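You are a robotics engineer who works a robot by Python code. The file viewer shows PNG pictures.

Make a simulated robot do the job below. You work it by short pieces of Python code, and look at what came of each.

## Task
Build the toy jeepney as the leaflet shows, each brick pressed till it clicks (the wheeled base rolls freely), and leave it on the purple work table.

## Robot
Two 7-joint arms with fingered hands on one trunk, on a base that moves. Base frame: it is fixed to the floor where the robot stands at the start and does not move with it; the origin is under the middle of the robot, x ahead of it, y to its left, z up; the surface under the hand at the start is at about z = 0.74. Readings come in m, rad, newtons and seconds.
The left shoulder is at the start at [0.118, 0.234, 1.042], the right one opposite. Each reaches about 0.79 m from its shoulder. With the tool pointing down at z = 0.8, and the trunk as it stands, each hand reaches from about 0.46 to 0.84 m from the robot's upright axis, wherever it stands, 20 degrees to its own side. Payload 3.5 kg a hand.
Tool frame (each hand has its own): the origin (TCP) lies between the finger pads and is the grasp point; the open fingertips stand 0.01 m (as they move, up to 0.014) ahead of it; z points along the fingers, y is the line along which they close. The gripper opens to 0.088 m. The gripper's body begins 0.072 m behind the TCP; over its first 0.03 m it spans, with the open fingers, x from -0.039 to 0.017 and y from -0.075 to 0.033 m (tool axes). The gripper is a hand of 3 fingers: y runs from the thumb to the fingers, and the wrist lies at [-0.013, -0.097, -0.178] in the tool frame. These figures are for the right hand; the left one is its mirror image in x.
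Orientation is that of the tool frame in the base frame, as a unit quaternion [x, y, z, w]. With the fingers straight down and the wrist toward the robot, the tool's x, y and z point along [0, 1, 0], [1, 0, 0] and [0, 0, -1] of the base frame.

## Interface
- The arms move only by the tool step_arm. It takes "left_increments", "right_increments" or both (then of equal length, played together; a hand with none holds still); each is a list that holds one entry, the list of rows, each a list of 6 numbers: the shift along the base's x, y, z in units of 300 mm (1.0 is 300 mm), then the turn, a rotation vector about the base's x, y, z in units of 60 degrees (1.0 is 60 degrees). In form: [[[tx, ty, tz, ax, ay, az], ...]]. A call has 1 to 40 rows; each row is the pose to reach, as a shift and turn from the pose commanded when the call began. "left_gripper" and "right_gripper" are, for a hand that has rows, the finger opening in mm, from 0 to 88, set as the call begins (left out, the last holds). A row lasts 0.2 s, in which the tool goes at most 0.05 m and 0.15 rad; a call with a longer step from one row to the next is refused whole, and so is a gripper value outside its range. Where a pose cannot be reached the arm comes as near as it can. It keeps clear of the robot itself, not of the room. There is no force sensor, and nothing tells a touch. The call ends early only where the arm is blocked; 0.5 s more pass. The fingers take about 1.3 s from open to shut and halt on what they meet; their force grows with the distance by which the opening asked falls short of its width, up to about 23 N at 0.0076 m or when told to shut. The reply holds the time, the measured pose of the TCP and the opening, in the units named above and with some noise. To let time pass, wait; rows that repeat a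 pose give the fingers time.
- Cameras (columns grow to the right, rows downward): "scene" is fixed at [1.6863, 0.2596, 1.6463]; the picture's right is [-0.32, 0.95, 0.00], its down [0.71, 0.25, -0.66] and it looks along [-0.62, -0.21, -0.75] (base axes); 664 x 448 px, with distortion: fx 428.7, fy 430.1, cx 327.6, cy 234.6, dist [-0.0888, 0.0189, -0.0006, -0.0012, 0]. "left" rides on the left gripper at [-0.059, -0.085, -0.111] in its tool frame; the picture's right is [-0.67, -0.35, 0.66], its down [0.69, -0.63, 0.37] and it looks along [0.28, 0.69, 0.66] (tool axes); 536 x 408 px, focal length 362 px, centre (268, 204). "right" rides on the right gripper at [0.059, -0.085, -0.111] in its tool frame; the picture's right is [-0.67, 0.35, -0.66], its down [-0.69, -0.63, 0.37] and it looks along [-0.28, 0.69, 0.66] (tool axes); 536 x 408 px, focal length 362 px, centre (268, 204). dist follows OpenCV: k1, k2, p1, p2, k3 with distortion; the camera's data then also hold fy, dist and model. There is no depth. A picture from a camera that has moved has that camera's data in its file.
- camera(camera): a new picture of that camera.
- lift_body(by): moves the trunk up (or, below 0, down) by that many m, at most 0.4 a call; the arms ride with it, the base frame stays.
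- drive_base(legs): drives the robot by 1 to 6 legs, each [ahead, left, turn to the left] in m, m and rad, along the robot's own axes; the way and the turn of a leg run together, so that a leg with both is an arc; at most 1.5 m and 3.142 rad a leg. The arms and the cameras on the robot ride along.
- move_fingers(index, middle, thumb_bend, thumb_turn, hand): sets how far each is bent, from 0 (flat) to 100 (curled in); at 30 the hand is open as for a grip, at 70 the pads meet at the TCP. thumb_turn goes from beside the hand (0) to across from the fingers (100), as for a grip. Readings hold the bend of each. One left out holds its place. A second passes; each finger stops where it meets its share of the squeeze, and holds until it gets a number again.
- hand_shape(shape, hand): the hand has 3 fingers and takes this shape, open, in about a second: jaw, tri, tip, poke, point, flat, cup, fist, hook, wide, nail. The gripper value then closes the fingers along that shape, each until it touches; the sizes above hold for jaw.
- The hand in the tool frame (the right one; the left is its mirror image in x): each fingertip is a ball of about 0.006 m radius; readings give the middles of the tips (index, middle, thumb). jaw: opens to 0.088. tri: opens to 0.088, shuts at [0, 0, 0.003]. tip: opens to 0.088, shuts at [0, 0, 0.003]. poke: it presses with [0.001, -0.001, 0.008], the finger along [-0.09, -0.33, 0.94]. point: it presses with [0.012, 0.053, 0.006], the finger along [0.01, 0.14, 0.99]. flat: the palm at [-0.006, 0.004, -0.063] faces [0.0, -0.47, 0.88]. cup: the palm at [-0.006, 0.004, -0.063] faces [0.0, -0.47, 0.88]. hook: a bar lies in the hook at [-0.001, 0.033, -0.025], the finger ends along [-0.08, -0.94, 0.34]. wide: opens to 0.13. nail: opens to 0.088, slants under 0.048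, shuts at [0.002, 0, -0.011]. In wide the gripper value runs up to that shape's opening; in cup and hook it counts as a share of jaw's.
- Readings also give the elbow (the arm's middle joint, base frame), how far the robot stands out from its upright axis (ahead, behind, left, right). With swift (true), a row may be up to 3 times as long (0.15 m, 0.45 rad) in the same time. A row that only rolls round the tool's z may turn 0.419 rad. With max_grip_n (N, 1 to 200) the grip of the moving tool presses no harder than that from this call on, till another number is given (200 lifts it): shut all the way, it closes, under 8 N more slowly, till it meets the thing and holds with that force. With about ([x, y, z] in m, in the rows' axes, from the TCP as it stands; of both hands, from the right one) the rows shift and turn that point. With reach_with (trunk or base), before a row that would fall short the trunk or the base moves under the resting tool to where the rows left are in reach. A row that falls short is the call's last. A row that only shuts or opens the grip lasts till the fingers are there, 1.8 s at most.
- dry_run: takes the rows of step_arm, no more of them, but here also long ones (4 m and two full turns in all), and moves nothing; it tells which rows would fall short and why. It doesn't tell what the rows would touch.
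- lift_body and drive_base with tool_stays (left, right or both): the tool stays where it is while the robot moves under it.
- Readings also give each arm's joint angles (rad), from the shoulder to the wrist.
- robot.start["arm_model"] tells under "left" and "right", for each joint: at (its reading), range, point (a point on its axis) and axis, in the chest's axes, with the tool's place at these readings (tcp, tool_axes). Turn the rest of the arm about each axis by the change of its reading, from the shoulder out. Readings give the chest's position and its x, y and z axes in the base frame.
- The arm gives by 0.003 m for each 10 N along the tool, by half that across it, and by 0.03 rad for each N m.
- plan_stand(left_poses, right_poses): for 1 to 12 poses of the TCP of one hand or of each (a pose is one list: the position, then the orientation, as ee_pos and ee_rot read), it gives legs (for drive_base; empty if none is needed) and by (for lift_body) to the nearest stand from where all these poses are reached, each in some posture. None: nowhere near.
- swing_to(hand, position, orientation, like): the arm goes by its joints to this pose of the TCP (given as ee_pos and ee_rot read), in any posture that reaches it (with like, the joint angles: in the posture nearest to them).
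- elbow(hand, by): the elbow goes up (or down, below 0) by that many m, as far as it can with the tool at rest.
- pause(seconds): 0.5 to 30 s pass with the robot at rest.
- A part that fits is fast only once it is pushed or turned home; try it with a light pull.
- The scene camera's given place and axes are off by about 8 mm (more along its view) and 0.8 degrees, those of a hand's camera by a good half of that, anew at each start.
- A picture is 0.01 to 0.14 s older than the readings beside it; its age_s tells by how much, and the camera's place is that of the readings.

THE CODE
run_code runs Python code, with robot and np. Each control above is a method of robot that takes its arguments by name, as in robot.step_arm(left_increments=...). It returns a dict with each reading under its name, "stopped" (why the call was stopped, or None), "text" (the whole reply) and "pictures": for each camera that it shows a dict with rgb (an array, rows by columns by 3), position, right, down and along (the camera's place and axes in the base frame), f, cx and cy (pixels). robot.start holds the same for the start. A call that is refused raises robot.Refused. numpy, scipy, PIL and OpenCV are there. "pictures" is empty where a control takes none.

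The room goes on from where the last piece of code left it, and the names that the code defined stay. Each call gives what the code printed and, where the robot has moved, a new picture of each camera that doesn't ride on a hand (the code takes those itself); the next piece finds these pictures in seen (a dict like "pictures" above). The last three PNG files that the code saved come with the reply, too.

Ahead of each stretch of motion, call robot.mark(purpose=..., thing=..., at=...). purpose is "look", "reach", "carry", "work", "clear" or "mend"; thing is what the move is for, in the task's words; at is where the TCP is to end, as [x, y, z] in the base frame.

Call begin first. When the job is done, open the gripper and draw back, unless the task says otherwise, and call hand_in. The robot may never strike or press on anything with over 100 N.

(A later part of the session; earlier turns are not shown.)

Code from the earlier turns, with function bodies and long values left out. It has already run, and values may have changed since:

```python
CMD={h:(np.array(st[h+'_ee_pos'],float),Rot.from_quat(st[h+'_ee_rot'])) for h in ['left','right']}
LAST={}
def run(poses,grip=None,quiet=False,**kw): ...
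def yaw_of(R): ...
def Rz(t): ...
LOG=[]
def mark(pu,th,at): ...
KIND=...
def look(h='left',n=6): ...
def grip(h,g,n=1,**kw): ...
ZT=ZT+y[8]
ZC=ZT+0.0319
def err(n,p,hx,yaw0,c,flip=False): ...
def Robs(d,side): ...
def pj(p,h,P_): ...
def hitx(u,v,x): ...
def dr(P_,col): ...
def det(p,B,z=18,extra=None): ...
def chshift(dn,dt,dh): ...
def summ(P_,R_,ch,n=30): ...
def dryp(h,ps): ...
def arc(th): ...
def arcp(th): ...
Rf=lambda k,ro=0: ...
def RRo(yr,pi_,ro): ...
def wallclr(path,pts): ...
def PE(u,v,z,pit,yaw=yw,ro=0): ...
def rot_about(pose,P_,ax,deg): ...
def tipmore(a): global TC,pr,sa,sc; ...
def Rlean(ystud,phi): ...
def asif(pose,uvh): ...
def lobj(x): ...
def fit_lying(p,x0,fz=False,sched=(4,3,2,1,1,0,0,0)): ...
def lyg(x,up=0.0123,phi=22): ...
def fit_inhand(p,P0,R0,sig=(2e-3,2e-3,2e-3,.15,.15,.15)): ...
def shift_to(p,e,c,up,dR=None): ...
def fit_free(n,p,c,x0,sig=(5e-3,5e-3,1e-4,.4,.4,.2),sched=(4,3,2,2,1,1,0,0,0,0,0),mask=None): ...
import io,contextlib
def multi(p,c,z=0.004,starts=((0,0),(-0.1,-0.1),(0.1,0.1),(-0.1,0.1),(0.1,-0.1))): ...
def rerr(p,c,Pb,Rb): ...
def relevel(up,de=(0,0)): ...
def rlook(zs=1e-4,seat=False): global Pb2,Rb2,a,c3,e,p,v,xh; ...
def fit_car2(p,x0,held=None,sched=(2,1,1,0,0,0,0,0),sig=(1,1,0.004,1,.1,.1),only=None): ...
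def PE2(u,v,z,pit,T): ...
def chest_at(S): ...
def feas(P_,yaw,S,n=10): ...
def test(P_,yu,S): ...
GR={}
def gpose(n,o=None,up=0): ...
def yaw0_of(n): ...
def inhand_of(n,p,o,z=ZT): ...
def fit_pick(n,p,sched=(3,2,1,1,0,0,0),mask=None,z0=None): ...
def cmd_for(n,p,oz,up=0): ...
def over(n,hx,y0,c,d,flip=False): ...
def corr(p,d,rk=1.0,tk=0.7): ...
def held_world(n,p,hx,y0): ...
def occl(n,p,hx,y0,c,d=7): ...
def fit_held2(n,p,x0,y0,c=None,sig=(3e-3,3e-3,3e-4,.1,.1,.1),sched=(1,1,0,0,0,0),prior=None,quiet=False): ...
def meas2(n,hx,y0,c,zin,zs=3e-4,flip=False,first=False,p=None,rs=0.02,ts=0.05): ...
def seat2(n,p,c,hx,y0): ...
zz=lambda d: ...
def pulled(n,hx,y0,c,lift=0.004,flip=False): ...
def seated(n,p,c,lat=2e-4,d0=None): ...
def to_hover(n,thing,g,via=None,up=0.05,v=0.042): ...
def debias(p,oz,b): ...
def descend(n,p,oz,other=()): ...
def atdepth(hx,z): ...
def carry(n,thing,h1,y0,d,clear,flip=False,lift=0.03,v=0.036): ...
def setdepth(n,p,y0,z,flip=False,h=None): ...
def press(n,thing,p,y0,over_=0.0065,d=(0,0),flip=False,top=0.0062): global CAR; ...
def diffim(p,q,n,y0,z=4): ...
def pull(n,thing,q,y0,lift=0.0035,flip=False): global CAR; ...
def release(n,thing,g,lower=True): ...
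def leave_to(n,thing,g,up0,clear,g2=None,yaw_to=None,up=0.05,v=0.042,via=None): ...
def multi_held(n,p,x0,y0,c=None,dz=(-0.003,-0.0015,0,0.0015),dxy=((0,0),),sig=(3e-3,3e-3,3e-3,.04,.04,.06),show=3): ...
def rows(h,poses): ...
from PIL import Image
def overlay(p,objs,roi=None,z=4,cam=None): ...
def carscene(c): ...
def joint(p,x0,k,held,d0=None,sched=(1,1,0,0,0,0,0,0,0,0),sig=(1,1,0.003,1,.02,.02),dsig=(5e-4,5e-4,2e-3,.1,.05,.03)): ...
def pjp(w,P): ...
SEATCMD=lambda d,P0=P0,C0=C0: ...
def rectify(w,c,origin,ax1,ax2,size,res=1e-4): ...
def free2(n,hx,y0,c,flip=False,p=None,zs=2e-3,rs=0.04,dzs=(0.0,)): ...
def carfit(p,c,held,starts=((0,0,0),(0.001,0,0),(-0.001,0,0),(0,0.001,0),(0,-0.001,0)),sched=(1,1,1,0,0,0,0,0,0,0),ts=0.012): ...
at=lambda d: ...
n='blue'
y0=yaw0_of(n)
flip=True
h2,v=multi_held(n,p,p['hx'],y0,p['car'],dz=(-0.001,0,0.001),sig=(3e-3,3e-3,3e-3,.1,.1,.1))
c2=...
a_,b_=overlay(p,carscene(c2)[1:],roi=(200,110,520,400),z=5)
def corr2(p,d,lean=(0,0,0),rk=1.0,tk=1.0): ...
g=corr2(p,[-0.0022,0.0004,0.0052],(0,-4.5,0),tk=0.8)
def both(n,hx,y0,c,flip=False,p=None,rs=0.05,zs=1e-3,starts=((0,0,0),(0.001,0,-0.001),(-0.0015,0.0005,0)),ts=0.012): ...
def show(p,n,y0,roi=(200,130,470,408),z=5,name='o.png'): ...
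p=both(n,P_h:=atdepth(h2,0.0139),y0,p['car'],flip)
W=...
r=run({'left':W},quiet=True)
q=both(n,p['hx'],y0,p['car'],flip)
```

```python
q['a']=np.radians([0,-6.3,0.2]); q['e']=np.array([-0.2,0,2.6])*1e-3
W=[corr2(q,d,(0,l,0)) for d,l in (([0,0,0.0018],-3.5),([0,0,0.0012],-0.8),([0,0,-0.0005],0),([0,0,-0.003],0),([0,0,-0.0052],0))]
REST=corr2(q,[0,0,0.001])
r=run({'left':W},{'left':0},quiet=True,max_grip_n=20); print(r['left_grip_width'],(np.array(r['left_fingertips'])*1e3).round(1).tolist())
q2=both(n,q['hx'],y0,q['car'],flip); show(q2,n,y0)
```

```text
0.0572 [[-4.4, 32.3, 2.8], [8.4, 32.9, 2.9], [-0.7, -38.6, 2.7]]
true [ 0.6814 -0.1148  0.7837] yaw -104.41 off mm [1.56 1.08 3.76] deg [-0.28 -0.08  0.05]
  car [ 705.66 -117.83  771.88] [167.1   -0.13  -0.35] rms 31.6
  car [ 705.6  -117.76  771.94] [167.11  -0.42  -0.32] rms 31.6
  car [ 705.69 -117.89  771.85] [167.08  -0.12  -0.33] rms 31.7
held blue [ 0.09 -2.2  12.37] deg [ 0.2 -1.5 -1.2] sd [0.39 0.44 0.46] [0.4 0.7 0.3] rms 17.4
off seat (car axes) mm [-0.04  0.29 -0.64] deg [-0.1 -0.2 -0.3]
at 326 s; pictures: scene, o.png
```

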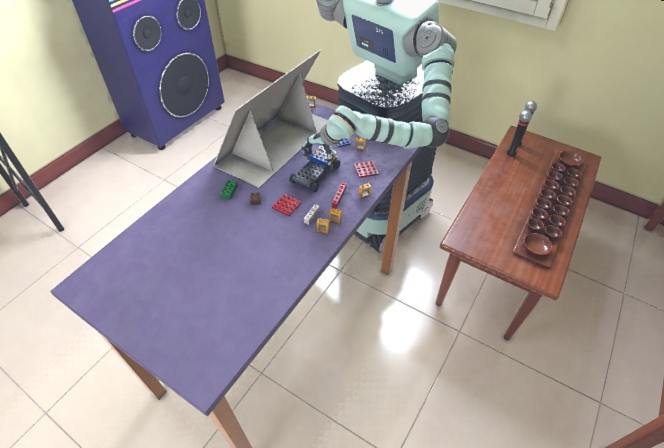

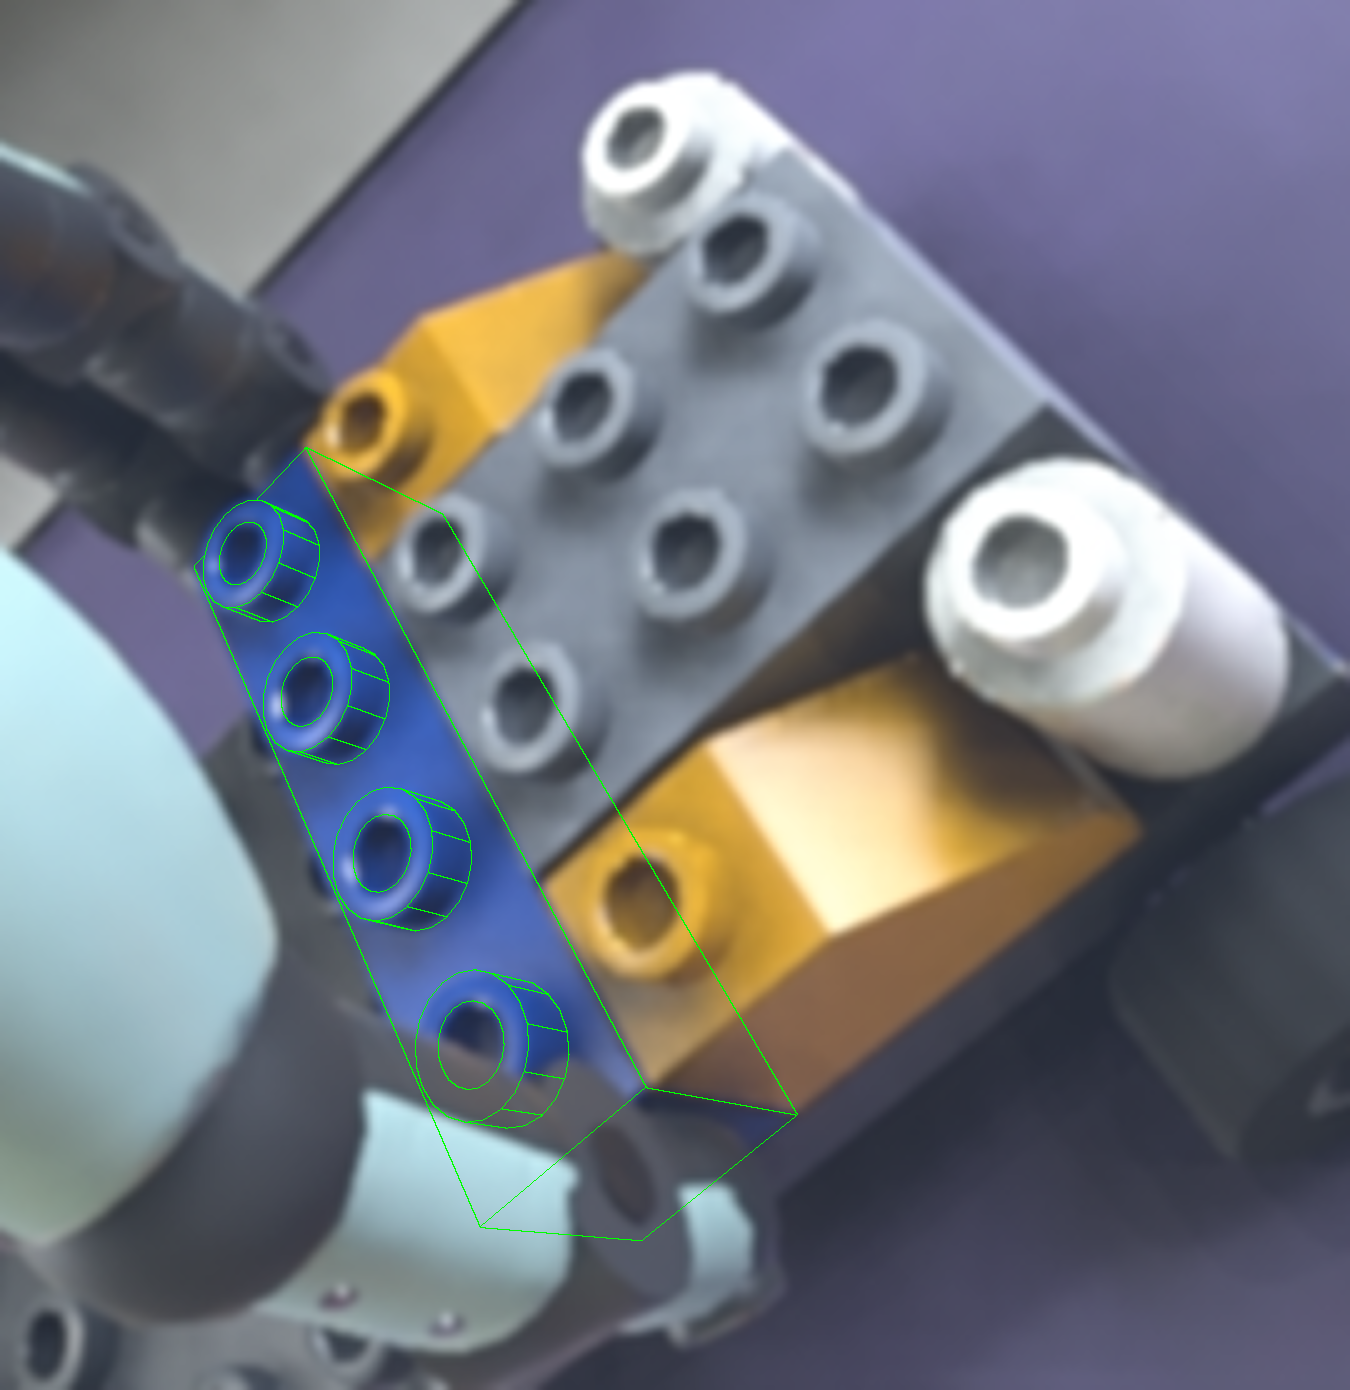

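```python
CAR=np.r_[0.7056,-0.1175,ZC,np.radians(167.1)]
LAST['rest']=(CMD['left'][0]+[0,0,0.0050],CMD['left'][1]); LAST['thing']='blue 1x4 brick'
release('blue','blue 1x4 brick',78)
GR['reda']=(-0.001,0,0.0152,-90); n='reda'; y0=yaw0_of(n); print(y0)
p,o,oz,v=leave_to(n,'red 1x6 brick',78,0.026,0.825,g2=34)
def showpick(p,n,oz,roi=(100,100,500,408),z=3):
    a_,b_=overlay(p,[(n,KIND[n],np.r_[oz[:2],oz[3]],Rz(oz[2]))],roi=roi,z=z); Image.fromarray(b_).save('o.png')
showpick(p,n,oz)
```

```text
-0.0
7 every row is in reach
[0.939, 0.977, -0.297, 1.398, 2.012, -1.656, -0.284] None 0.0323 330.3
true [ 0.7809 -0.0107  0.8017] yaw -90.16 off mm [ 1.87  3.6  -3.07] deg [0.22 0.12 0.22]
reda moved mm [1.3 1.4] yaw -0.1 rms 16.2 | free z -1.73 +- 0.33 rms 15.9
at 330 s; pictures: scene, o.png
```

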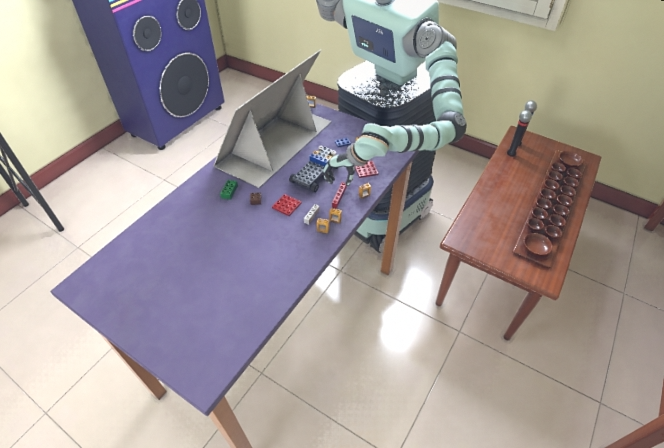

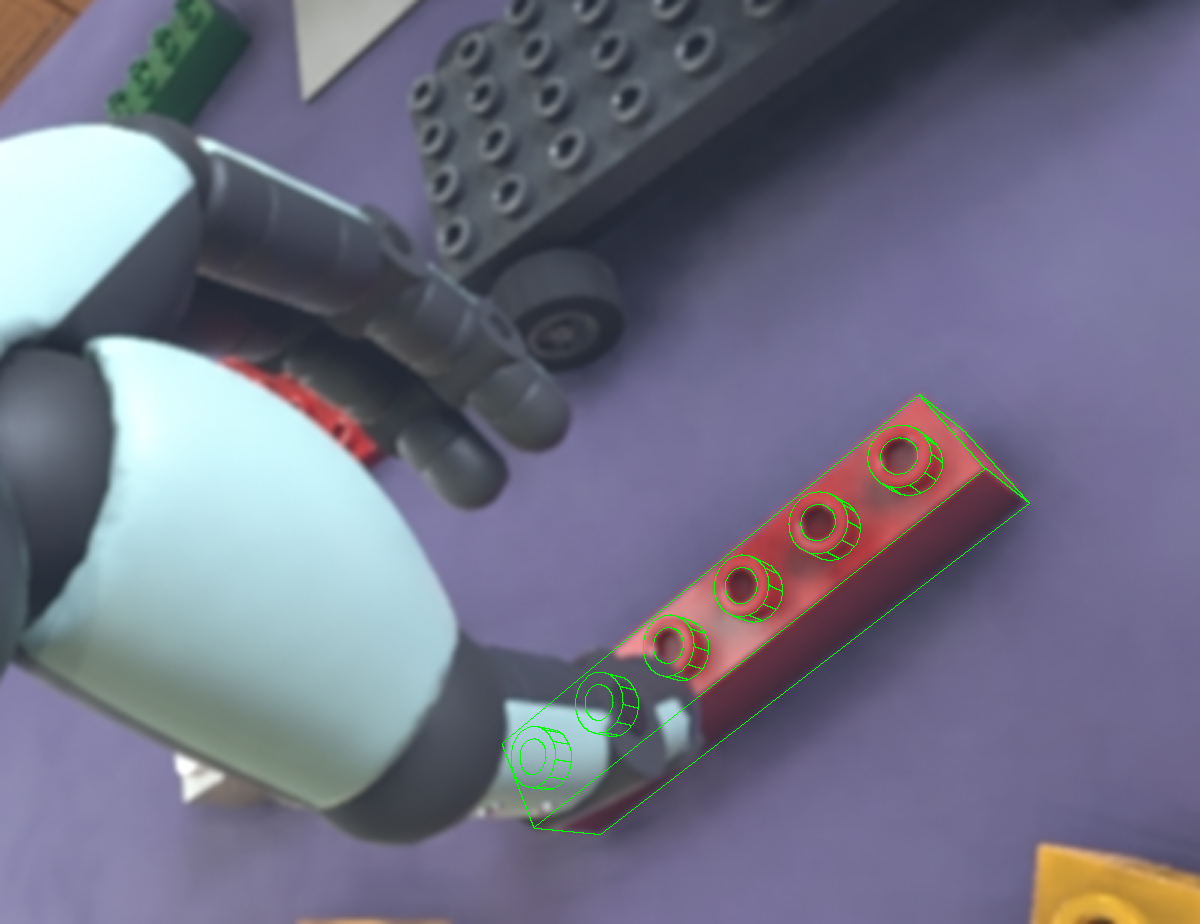

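```python
p,hx,oz,v=descend(n,p,oz)
if abs(hx[1])>0.005 or abs(hx[0]-0.001)>0.006: raise SystemExit
r=grip('left',0,max_grip_n=20)
p=look('left',12); h0=hx.copy(); h0[1]=-0.001
h1,v=multi_held(n,p,h0,y0,dz=(-0.001,0,0.001),dxy=((0,0),(0,0.0015),(0,-0.0015)))
print('reading depth',(p['pos'][2]-ZT)*1e3)
p['hx']=h1; show(p,n,y0,roi=(160,130,500,408),z=4)
```

```text
true [ 0.7806 -0.013   0.7545] yaw -90.27 off mm [ 1.09  1.64 -1.68] deg [-0.23  0.09  0.13]
reda moved mm [-0.6 -3.7] yaw -0.2 rms 13.0 | free z -0.62 +- 0.18 rms 12.2
in hand [ 0.97  0.97 15.49] [ 0.3  0.  -0. ] reading z 14.9 cmd z 16.5
w 0.0117 tips [[-5.0, 10.8, 3.8], [8.4, 11.4, 3.3], [0.2, -13.5, 2.1]] t 332.9
true [ 0.7808 -0.0133  0.7548] yaw -90.27 off mm [ 1.21  1.42 -1.38] deg [-0.19  0.03  0.13]
  rms 12.7 [ 0.84  0.43 15.71] [ 0.1  0.2 -2.3]
  rms 12.7 [ 0.85  0.43 15.73] [ 0.1  0.3 -2.3]
  rms 12.7 [ 0.86  0.48 15.8 ] [ 0.1  0.3 -2.3]
reading depth 15.16355613937137
at 333 s; pictures: scene, o.png
```

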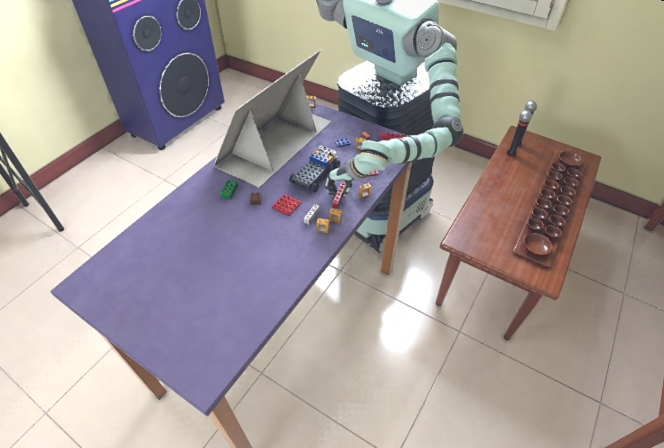

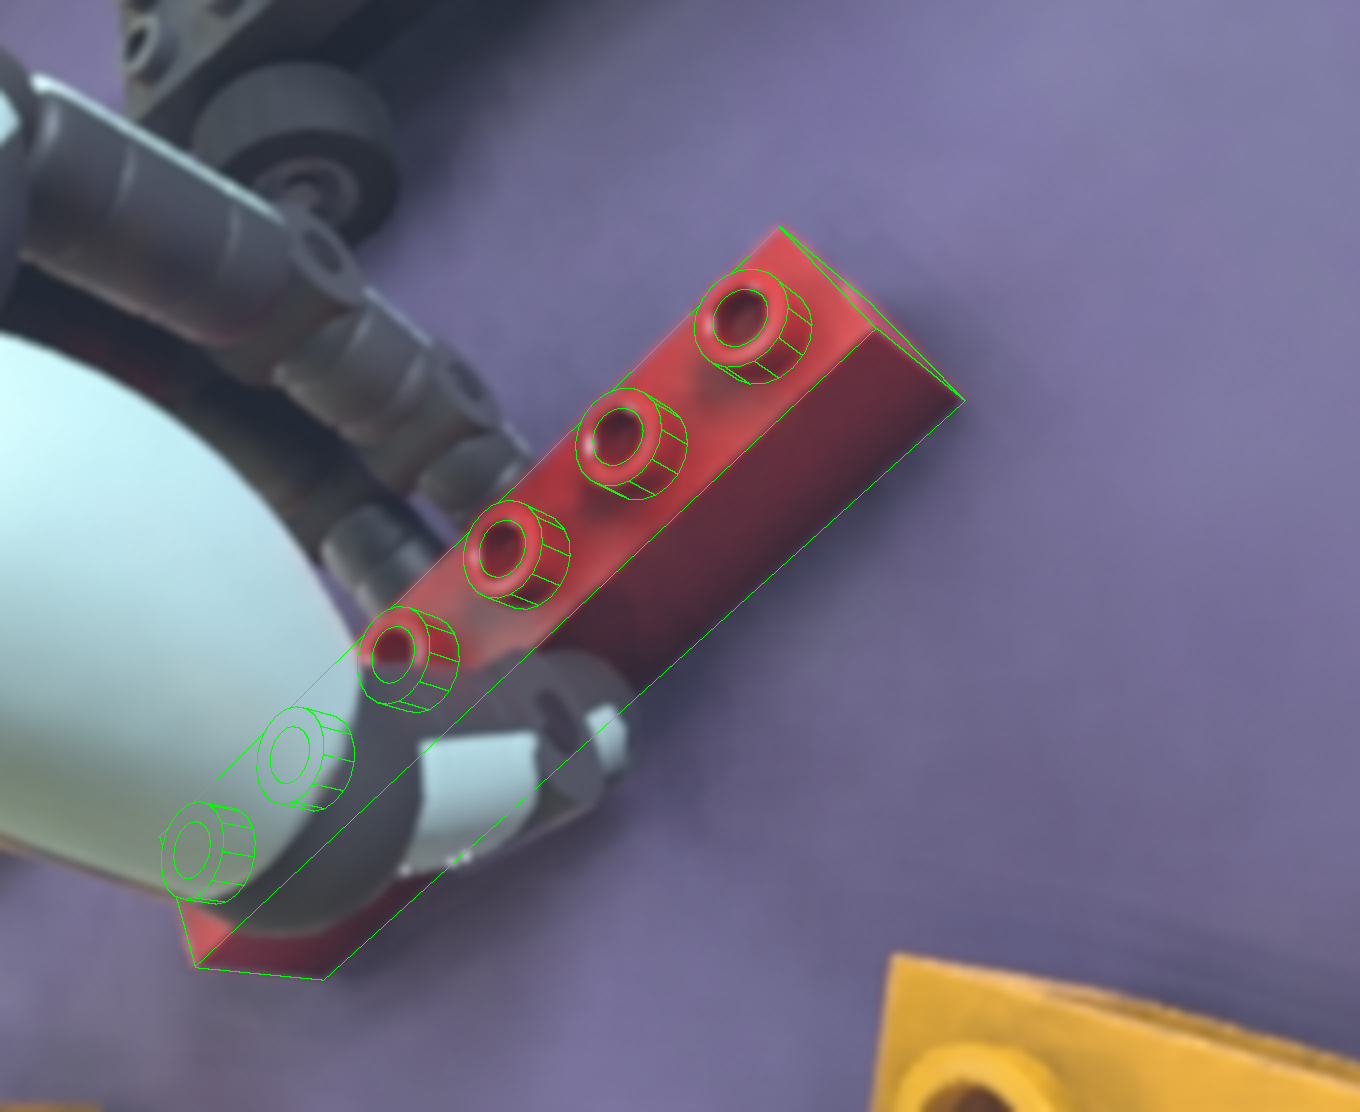

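```python
h1=atdepth(h1,0.0153); flip=True
print(yaw_of(over(n,h1,y0,CAR,(0,0,0),flip)[1]))
r=carry(n,'red 1x6 brick',h1,y0,(-0.004,0,0.0095),0.798,flip=flip)
p=both(n,h1,y0,CAR,flip)
def show2(p,n,y0,roi=(160,40,536,408),z=4,name='o.png'):
    a_,b_=overlay(p,carscene(p['car'])+[held_world(n,p,p['hx'],y0)],roi=roi,z=z); Image.fromarray(b_).save(name)
show2(p,n,y0)
```

```text
-105.22493960330452
7 every row is in reach
0.0099 [1.162, 0.702, -0.464, 1.276, 1.95, -1.702, -0.319] None
true [ 0.7332 -0.1504  0.7944] yaw -105.00 off mm [-0.31 -0.61 -1.91] deg [-0.05  0.03  0.22]
  car [ 705.87 -118.32  771.77] [167.12  -0.14  -0.18] rms 24.9
  car [ 705.88 -118.32  771.77] [167.12  -0.1   -0.17] rms 25.0
  car [ 705.88 -118.34  771.75] [167.12  -0.07  -0.16] rms 25.1
held reda [ 1.62  0.41 15.56] deg [ 0.2  0.3 -0.9] sd [0.1  0.13 0.17] [0.3 0.2 0.1] rms 14.9
off seat (car axes) mm [-3.32  1.66  7.24] deg [ 0.1  0.2 -1.2]
at 335 s; pictures: scene, o.png
```

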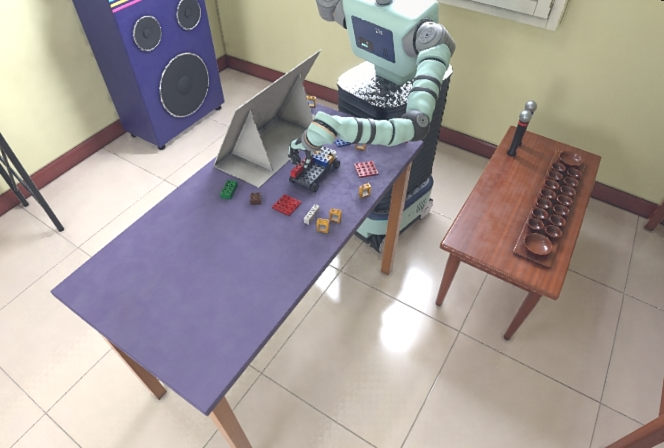

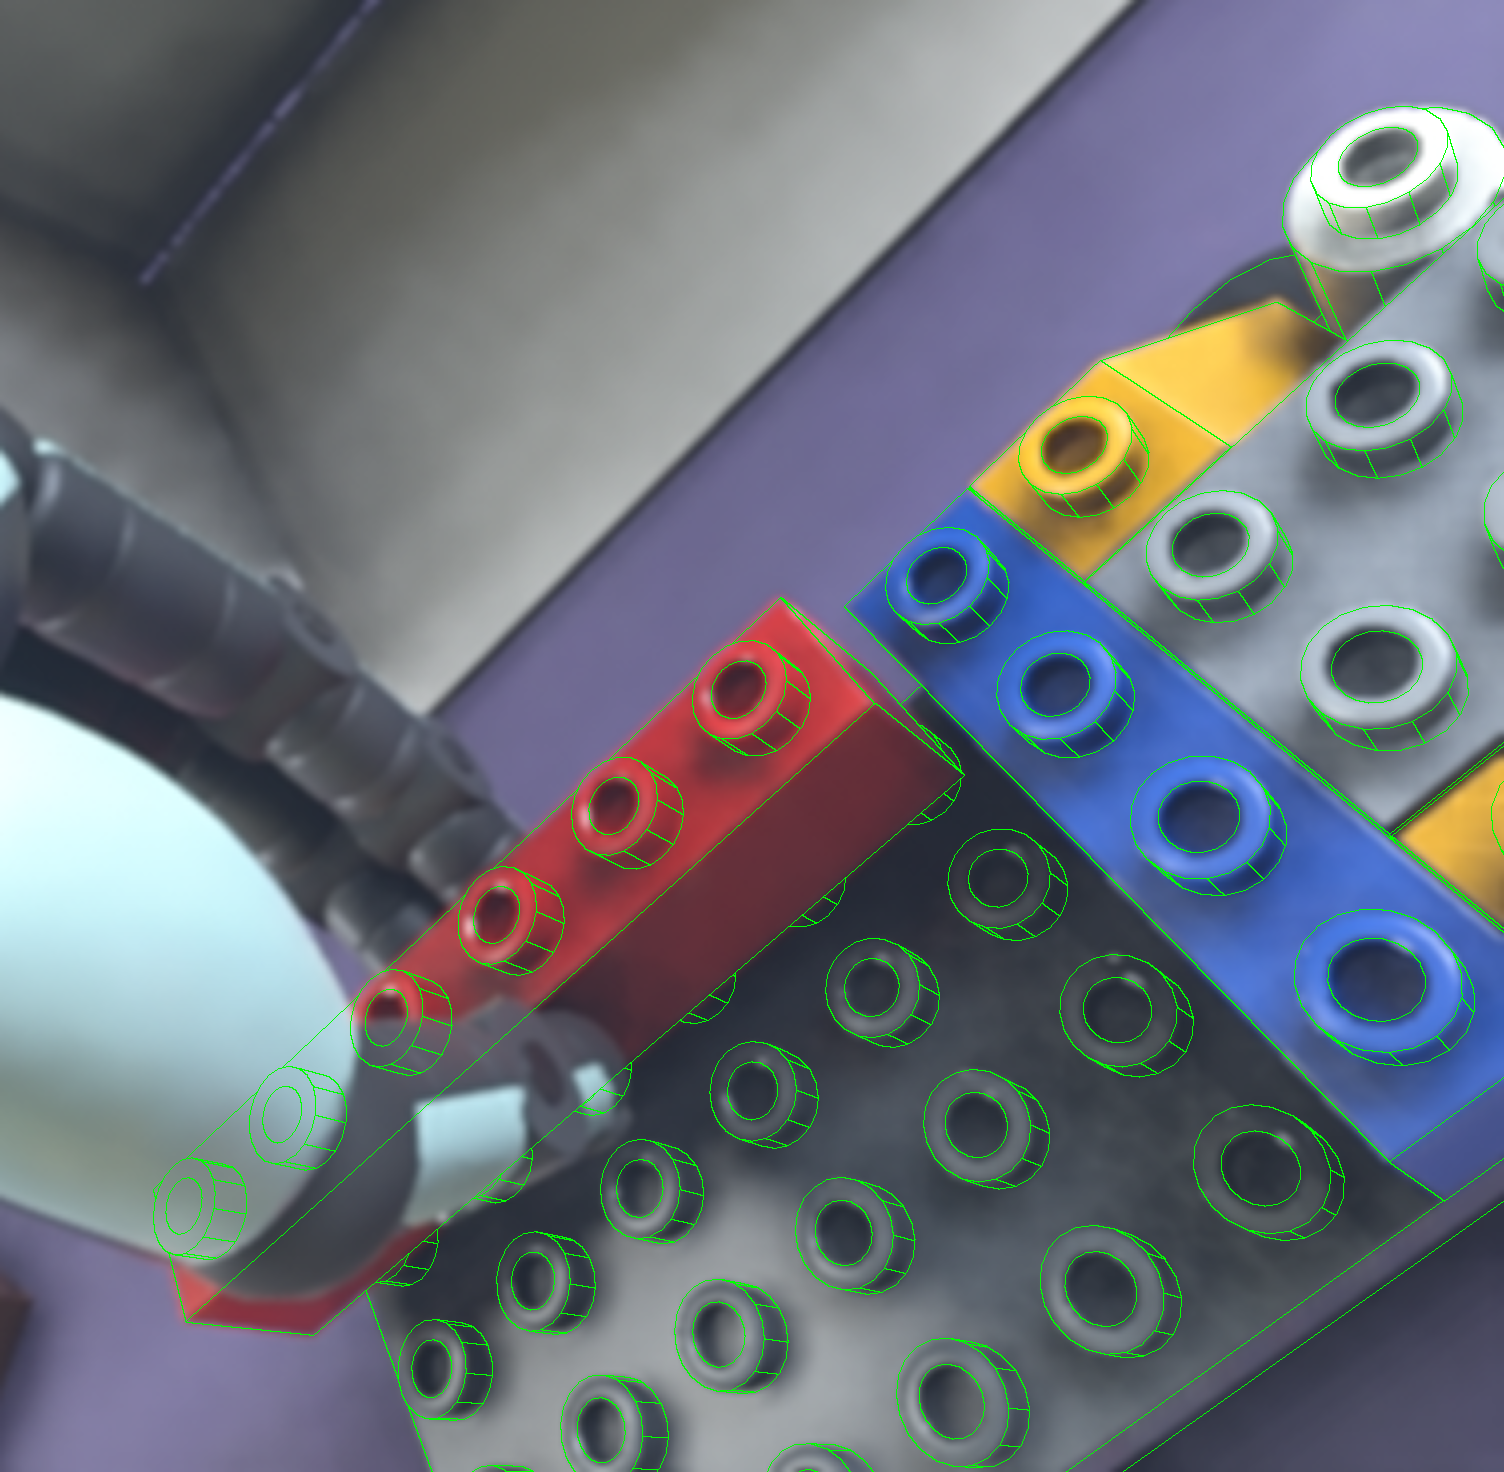

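```python
def seat1(n,thing,p,y0,flip,d0=(0,0),top=0.0058,end=0.0003,tk=0.7):
    """down onto the studs with a light push"""
    ref=corr(p,[0,0,0],tk=tk); Rc=Rz(p['car'][3]); LAST['at']=at=lambda d:(ref[0]+Rc@np.array(d),ref[1])
    W=[at(d) for d in ([d0[0],d0[1],top],[d0[0]*0.7,d0[1]*0.7,0.0036],[d0[0]*0.3,d0[1]*0.3,end])]
    mark('work',thing,at([0,0,0])[0]); r=run({'left':W},quiet=True); print(r['left_grip_width'],r['stopped'])
    return both(n,p['hx'],y0,p['car'],flip)
def seat2(n,p,y0,flip,over_=0.0075,N=25,d=(0,0)):
    at=LAST['at']; W=[at([d[0],d[1],z]) for z in (-over_*0.35,-over_*0.72,-over_)]
    r=run({'left':W},{'left':0} if N else None,quiet=True,**({'max_grip_n':N} if N else {})); print(r['left_grip_width'],r['stopped'])
    return both(n,p['hx'],y0,p['car'],flip)
P_=p; q=seat1(n,'red 1x6 brick',p,y0,flip,d0=(-0.0008,0)); show2(q,n,y0)
```

```text
0.01 None
true [ 0.7327 -0.1469  0.7896] yaw -103.88 off mm [1.8  0.63 0.23] deg [-0.43 -0.01  0.17]
  car [ 706.93 -117.32  771.47] [167.26  -0.2   -0.35] rms 24.1
  car [ 706.93 -117.33  771.46] [167.26  -0.18  -0.37] rms 24.1
  car [ 706.94 -117.35  771.45] [167.25  -0.12  -0.35] rms 24.2
held reda [ 1.55  0.42 14.97] deg [-0.5  0.3 -1.3] sd [0.16 0.19 0.22] [0.3 0.2 0.2] rms 13.8
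off seat (car axes) mm [-1.11 -0.28  3.45] deg [1.2 0.4 0.2]
at 336 s; pictures: scene, o.png
```

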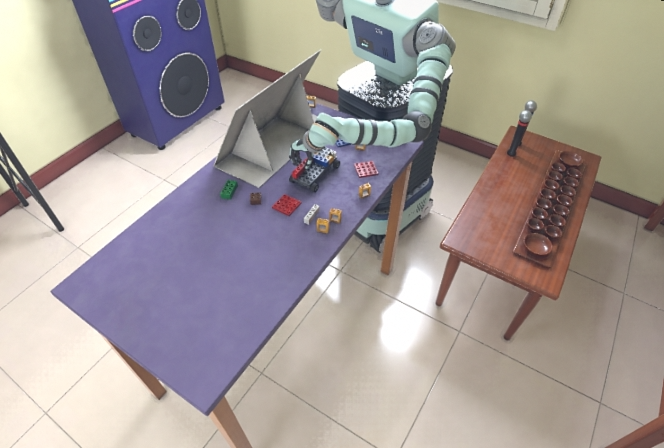

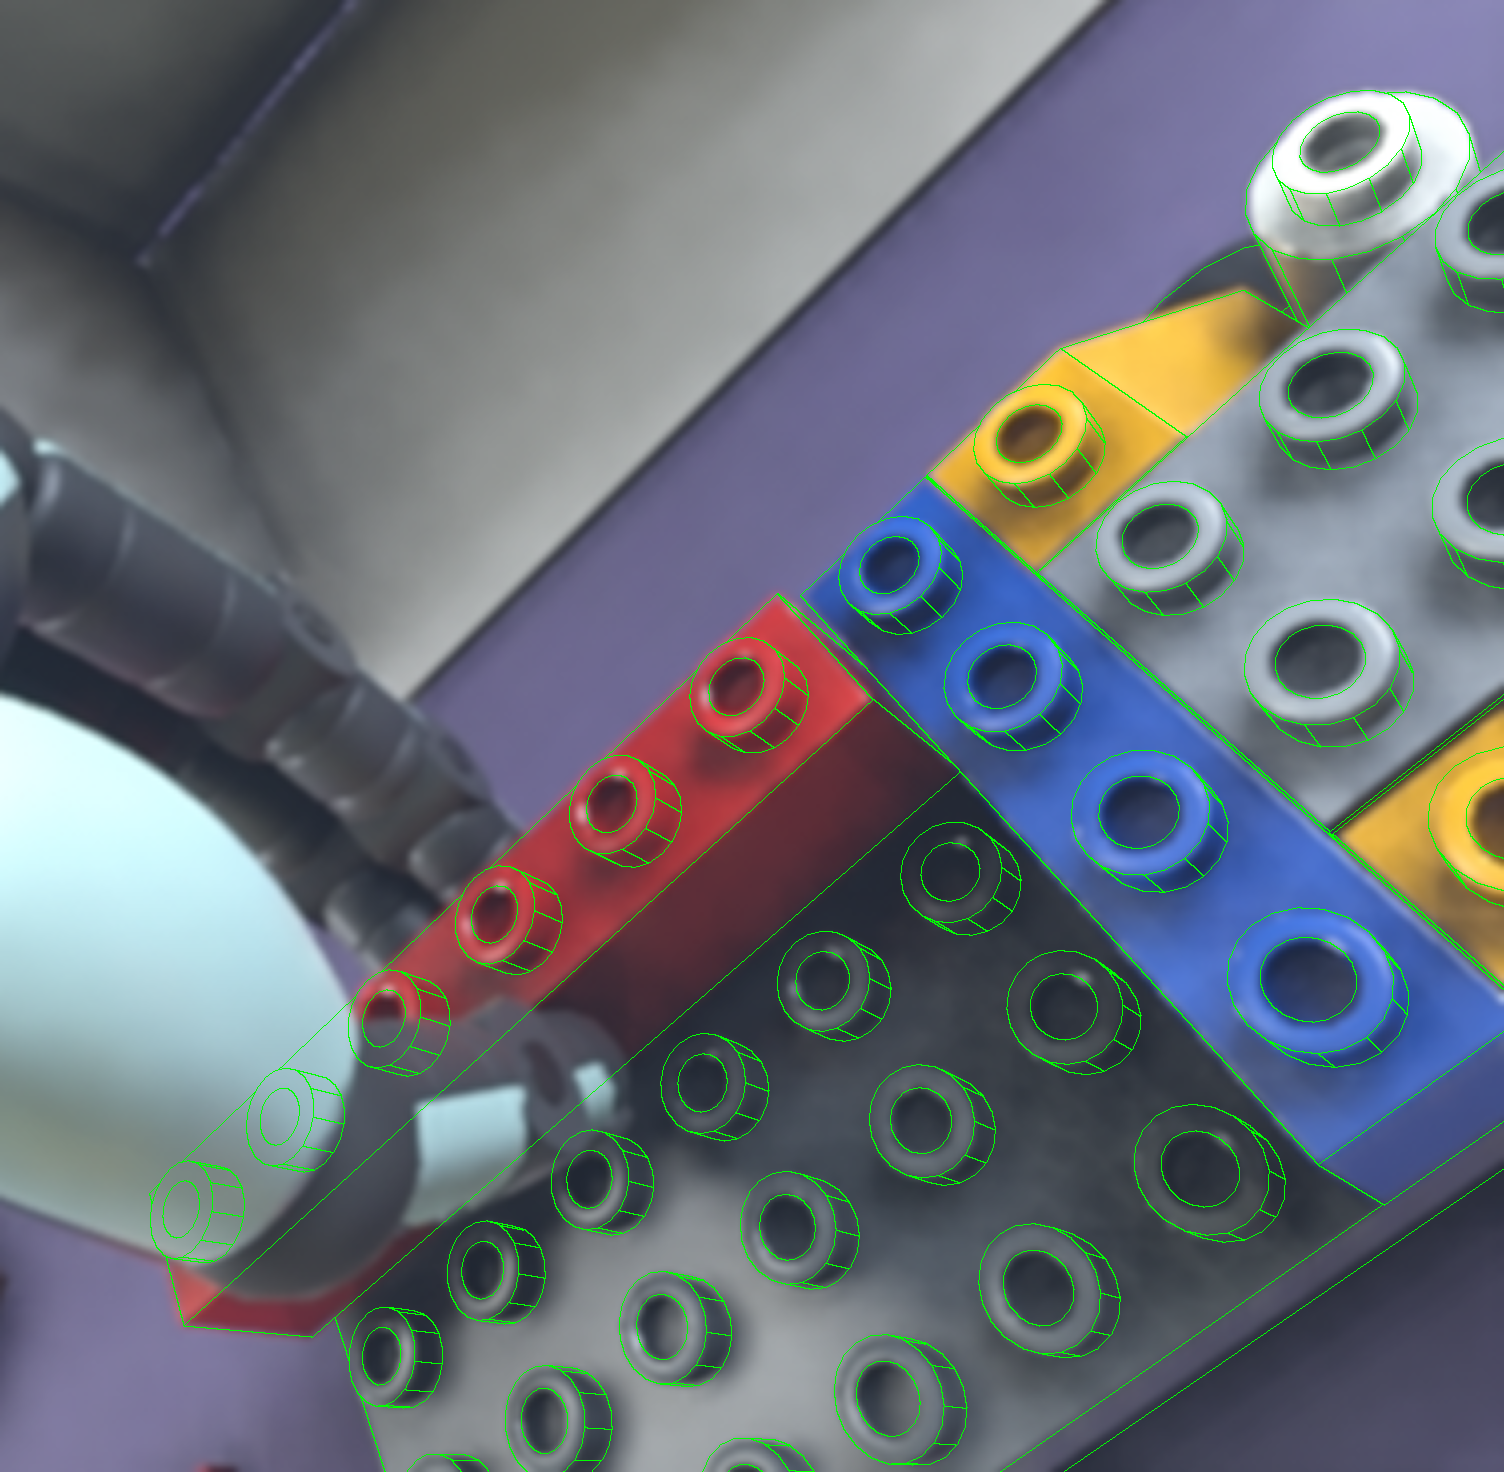

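```python
q2=seat2(n,q,y0,flip,over_=0.0070,d=(0.0005,0)); show2(q2,n,y0)
```

```text
0.0103 None
true [ 0.7326 -0.1474  0.7895] yaw -104.07 off mm [ 2.46 -0.04  7.39] deg [-0.53 -0.31 -0.02]
  car [ 708.24 -117.96  772.85] [167.15  -0.35  -0.41] rms 24.5
  car [ 708.24 -117.96  772.86] [167.13  -0.37  -0.41] rms 24.5
  car [ 708.24 -118.03  772.8 ] [167.13  -0.17  -0.4 ] rms 24.7
held reda [ 2.8   0.21 13.64] deg [-1.5 -0.1 -1.4] sd [0.16 0.18 0.21] [0.3 0.2 0.2] rms 14.7
off seat (car axes) mm [-1.13 -0.36  3.36] deg [2.3 0.3 0.2]
at 337 s; pictures: scene, o.png
```

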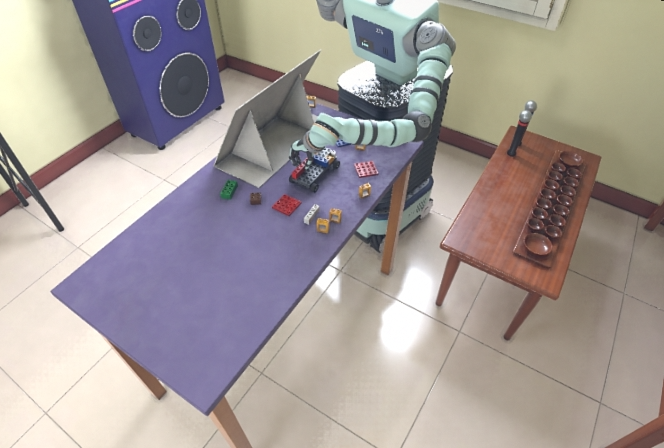

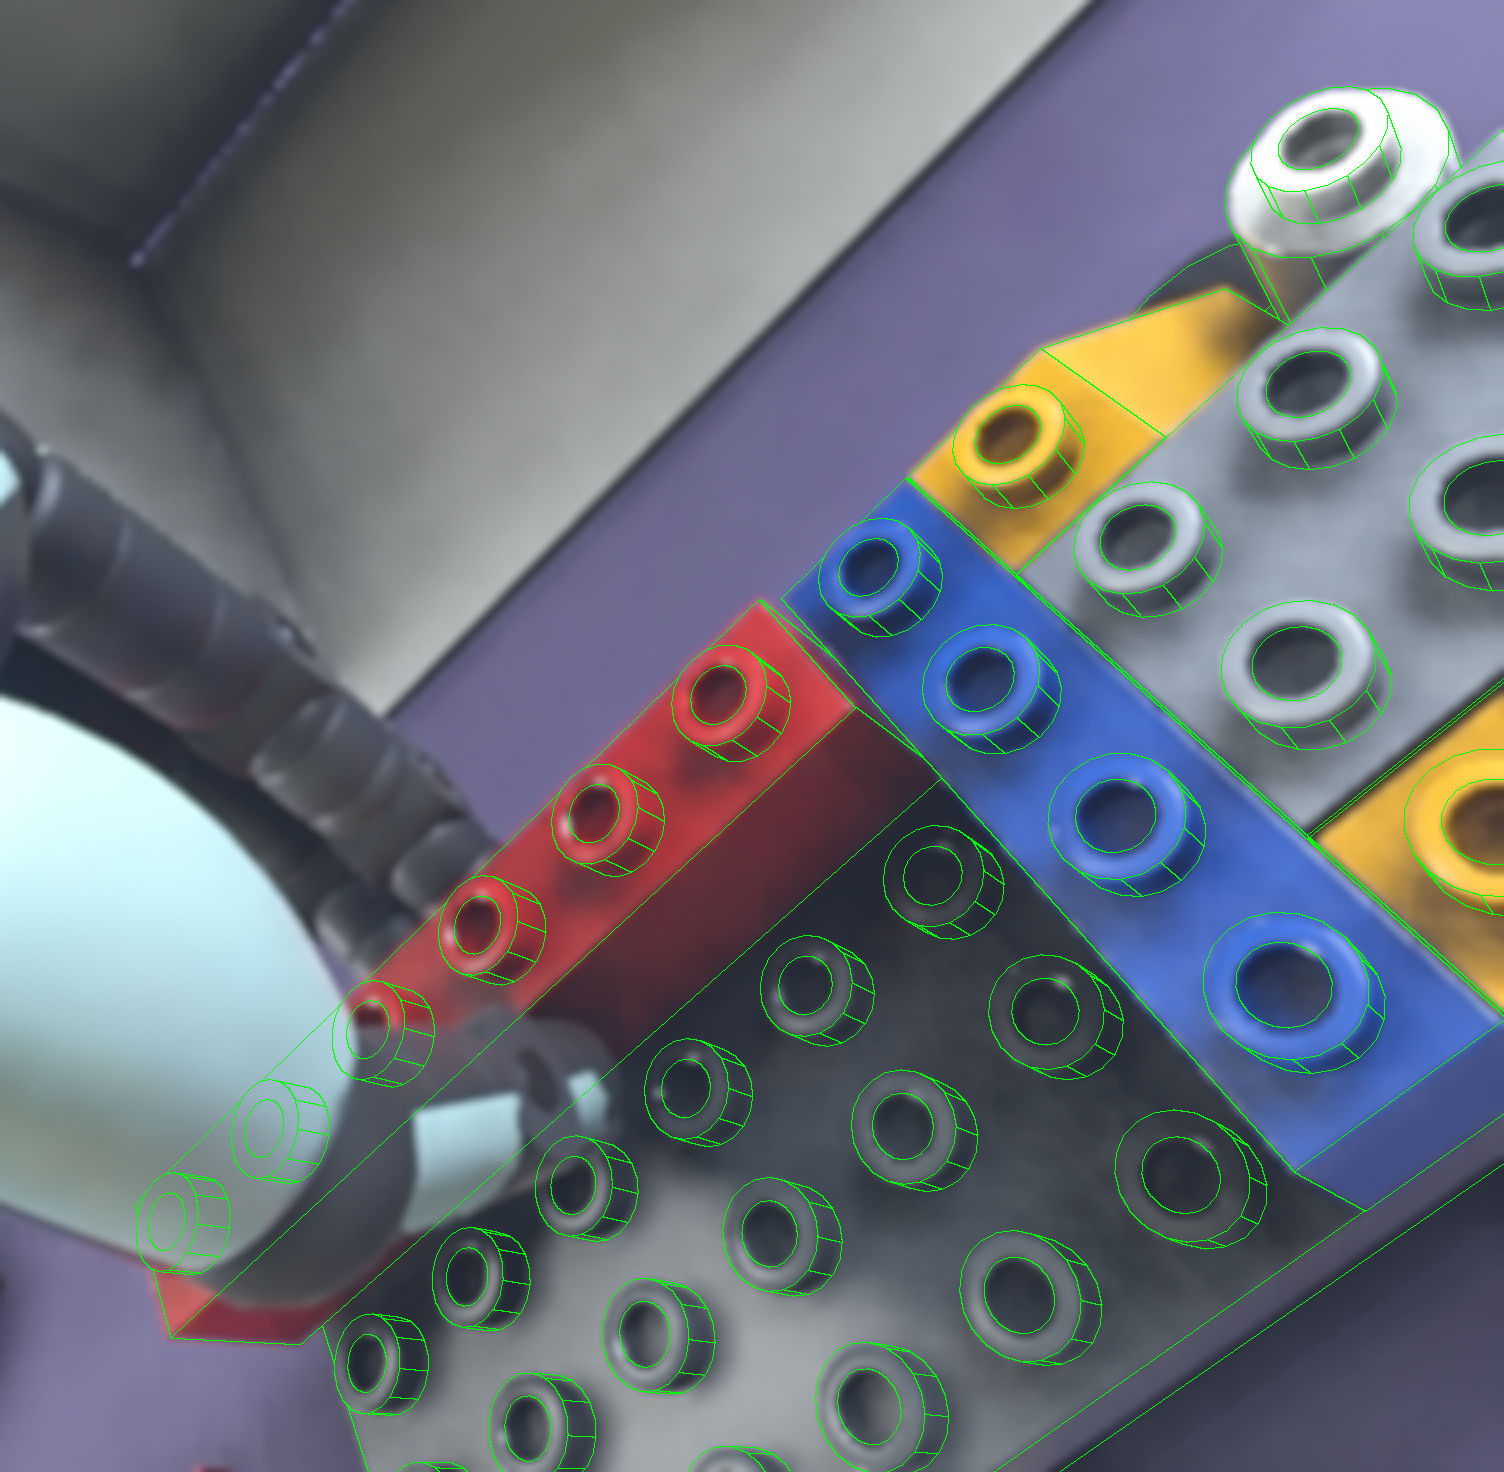

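```python
at=LAST['at']
W=[at(d) for d in ([0.0003,0,0.001],[0.0003,0.0002,0.0050],[0.0016,0.0003,0.0050],[0.0024,0.0003,0.0042],[0.0026,0.0003,0.0022],[0.0026,0.0003,0.0002])]
mark('mend','red 1x6 brick',at([0.0026,0.0003,0])[0]); r=run({'left':W},quiet=True); print(r['left_grip_width'],r['stopped'])
q=both(n,q['hx'],y0,q['car'],flip); show2(q,n,y0)
```

```text
0.0099 None
true [ 0.7281 -0.1462  0.7892] yaw -104.06 off mm [ 0.06  0.94 -0.12] deg [-0.29  0.02 -0.02]
  car [ 705.   -117.53  771.5 ] [167.12  -0.29  -0.45] rms 24.5
  car [ 705.02 -117.51  771.53] [167.12  -0.27  -0.45] rms 24.5
  car [ 705.01 -117.57  771.47] [167.09  -0.15  -0.44] rms 24.7
held reda [ 3.33  0.72 14.94] deg [-1.   0.6 -1.6] sd [0.16 0.2  0.19] [0.3 0.2 0.2] rms 15.7
off seat (car axes) mm [-0.16 -0.31  3.08] deg [1.6 0.7 0.4]
at 339 s; pictures: scene, o.png
```

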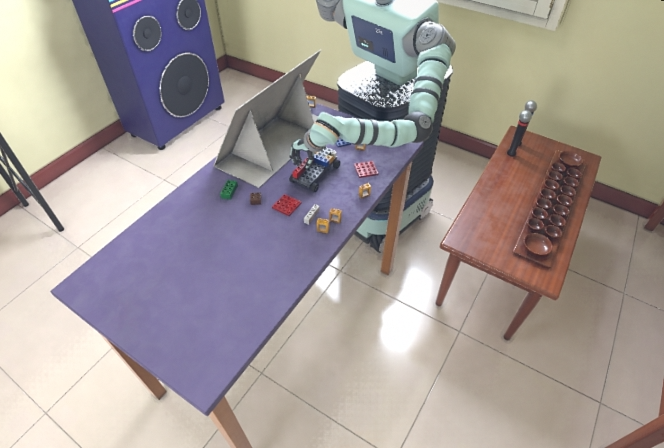

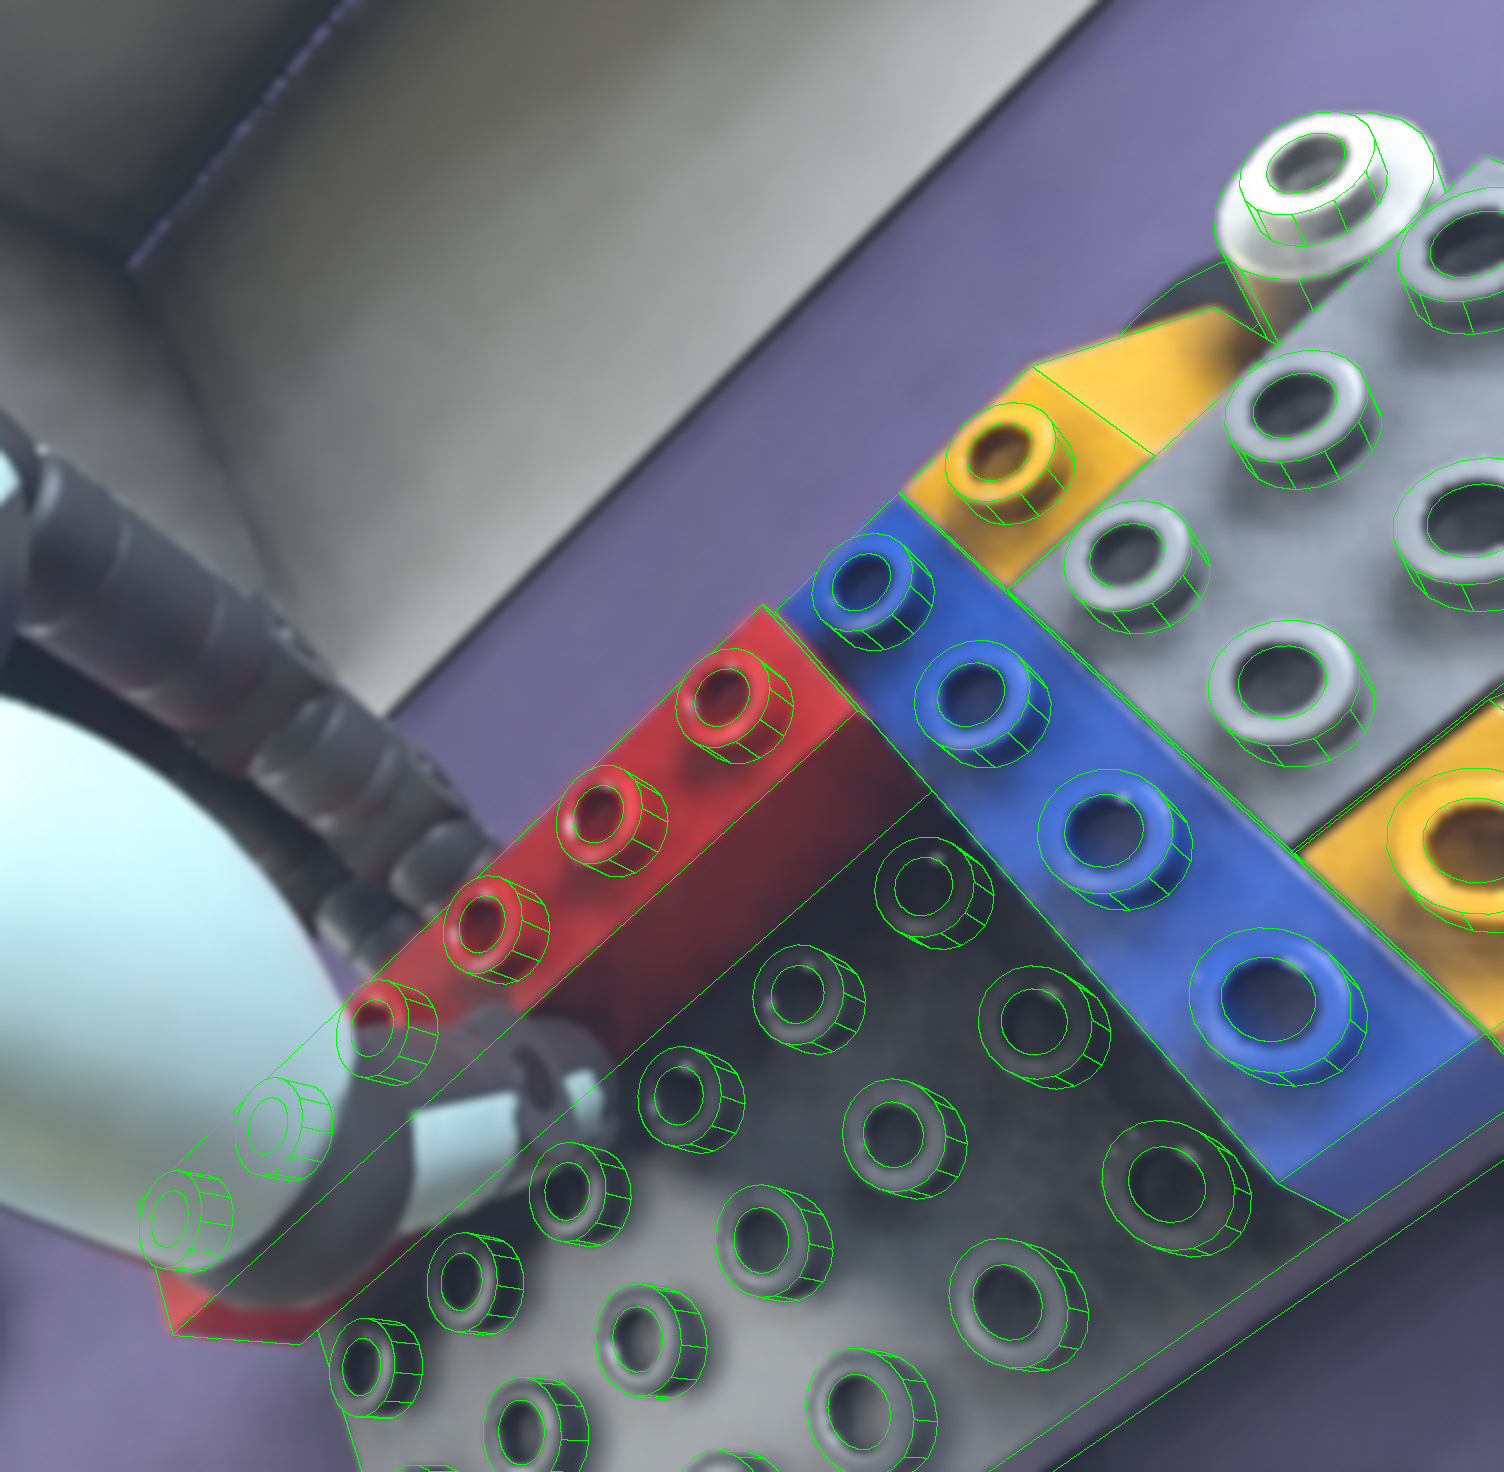

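```python
ims=[]
for w_ in (LOG[-3],LOG[-2],LOG[-1]):
    roi=(185,335,275,400)
    a_,b_=overlay(w_,carscene(w_['car'])+[held_world(n,w_,w_['hx'],y0)],roi=roi,z=6); ims.append(np.vstack([np.clip(a_*1.6,0,255).astype(np.uint8),b_]))
Image.fromarray(np.hstack(ims)).save('o.png')
for w_ in (LOG[-3],LOG[-2],LOG[-1]):
    h2,v=multi_held(n,w_,w_['hx'],y0,w_['car'],dz=(-0.001,0,0.001),sig=(3e-3,3e-3,3e-3,.05,.05,.05),show=1); err(n,w_,h2,y0,w_['car'],flip)
```

```text
rms 13.8 [ 1.41  0.25 14.82] [-0.4  0.2 -1.2]
off seat (car axes) mm [-0.97 -0.45  3.6 ] deg [1.  0.3 0.1]
  rms 14.7 [ 2.61  0.06 13.35] [-1.7 -0.3 -1.3]
off seat (car axes) mm [-0.95 -0.51  3.65] deg [2.5 0.1 0. ]
  rms 15.7 [ 3.25  0.59 14.83] [-0.9  0.5 -1.5]
off seat (car axes) mm [-0.08 -0.43  3.19] deg [1.5 0.6 0.4]
at 339 s; pictures: o.png
```

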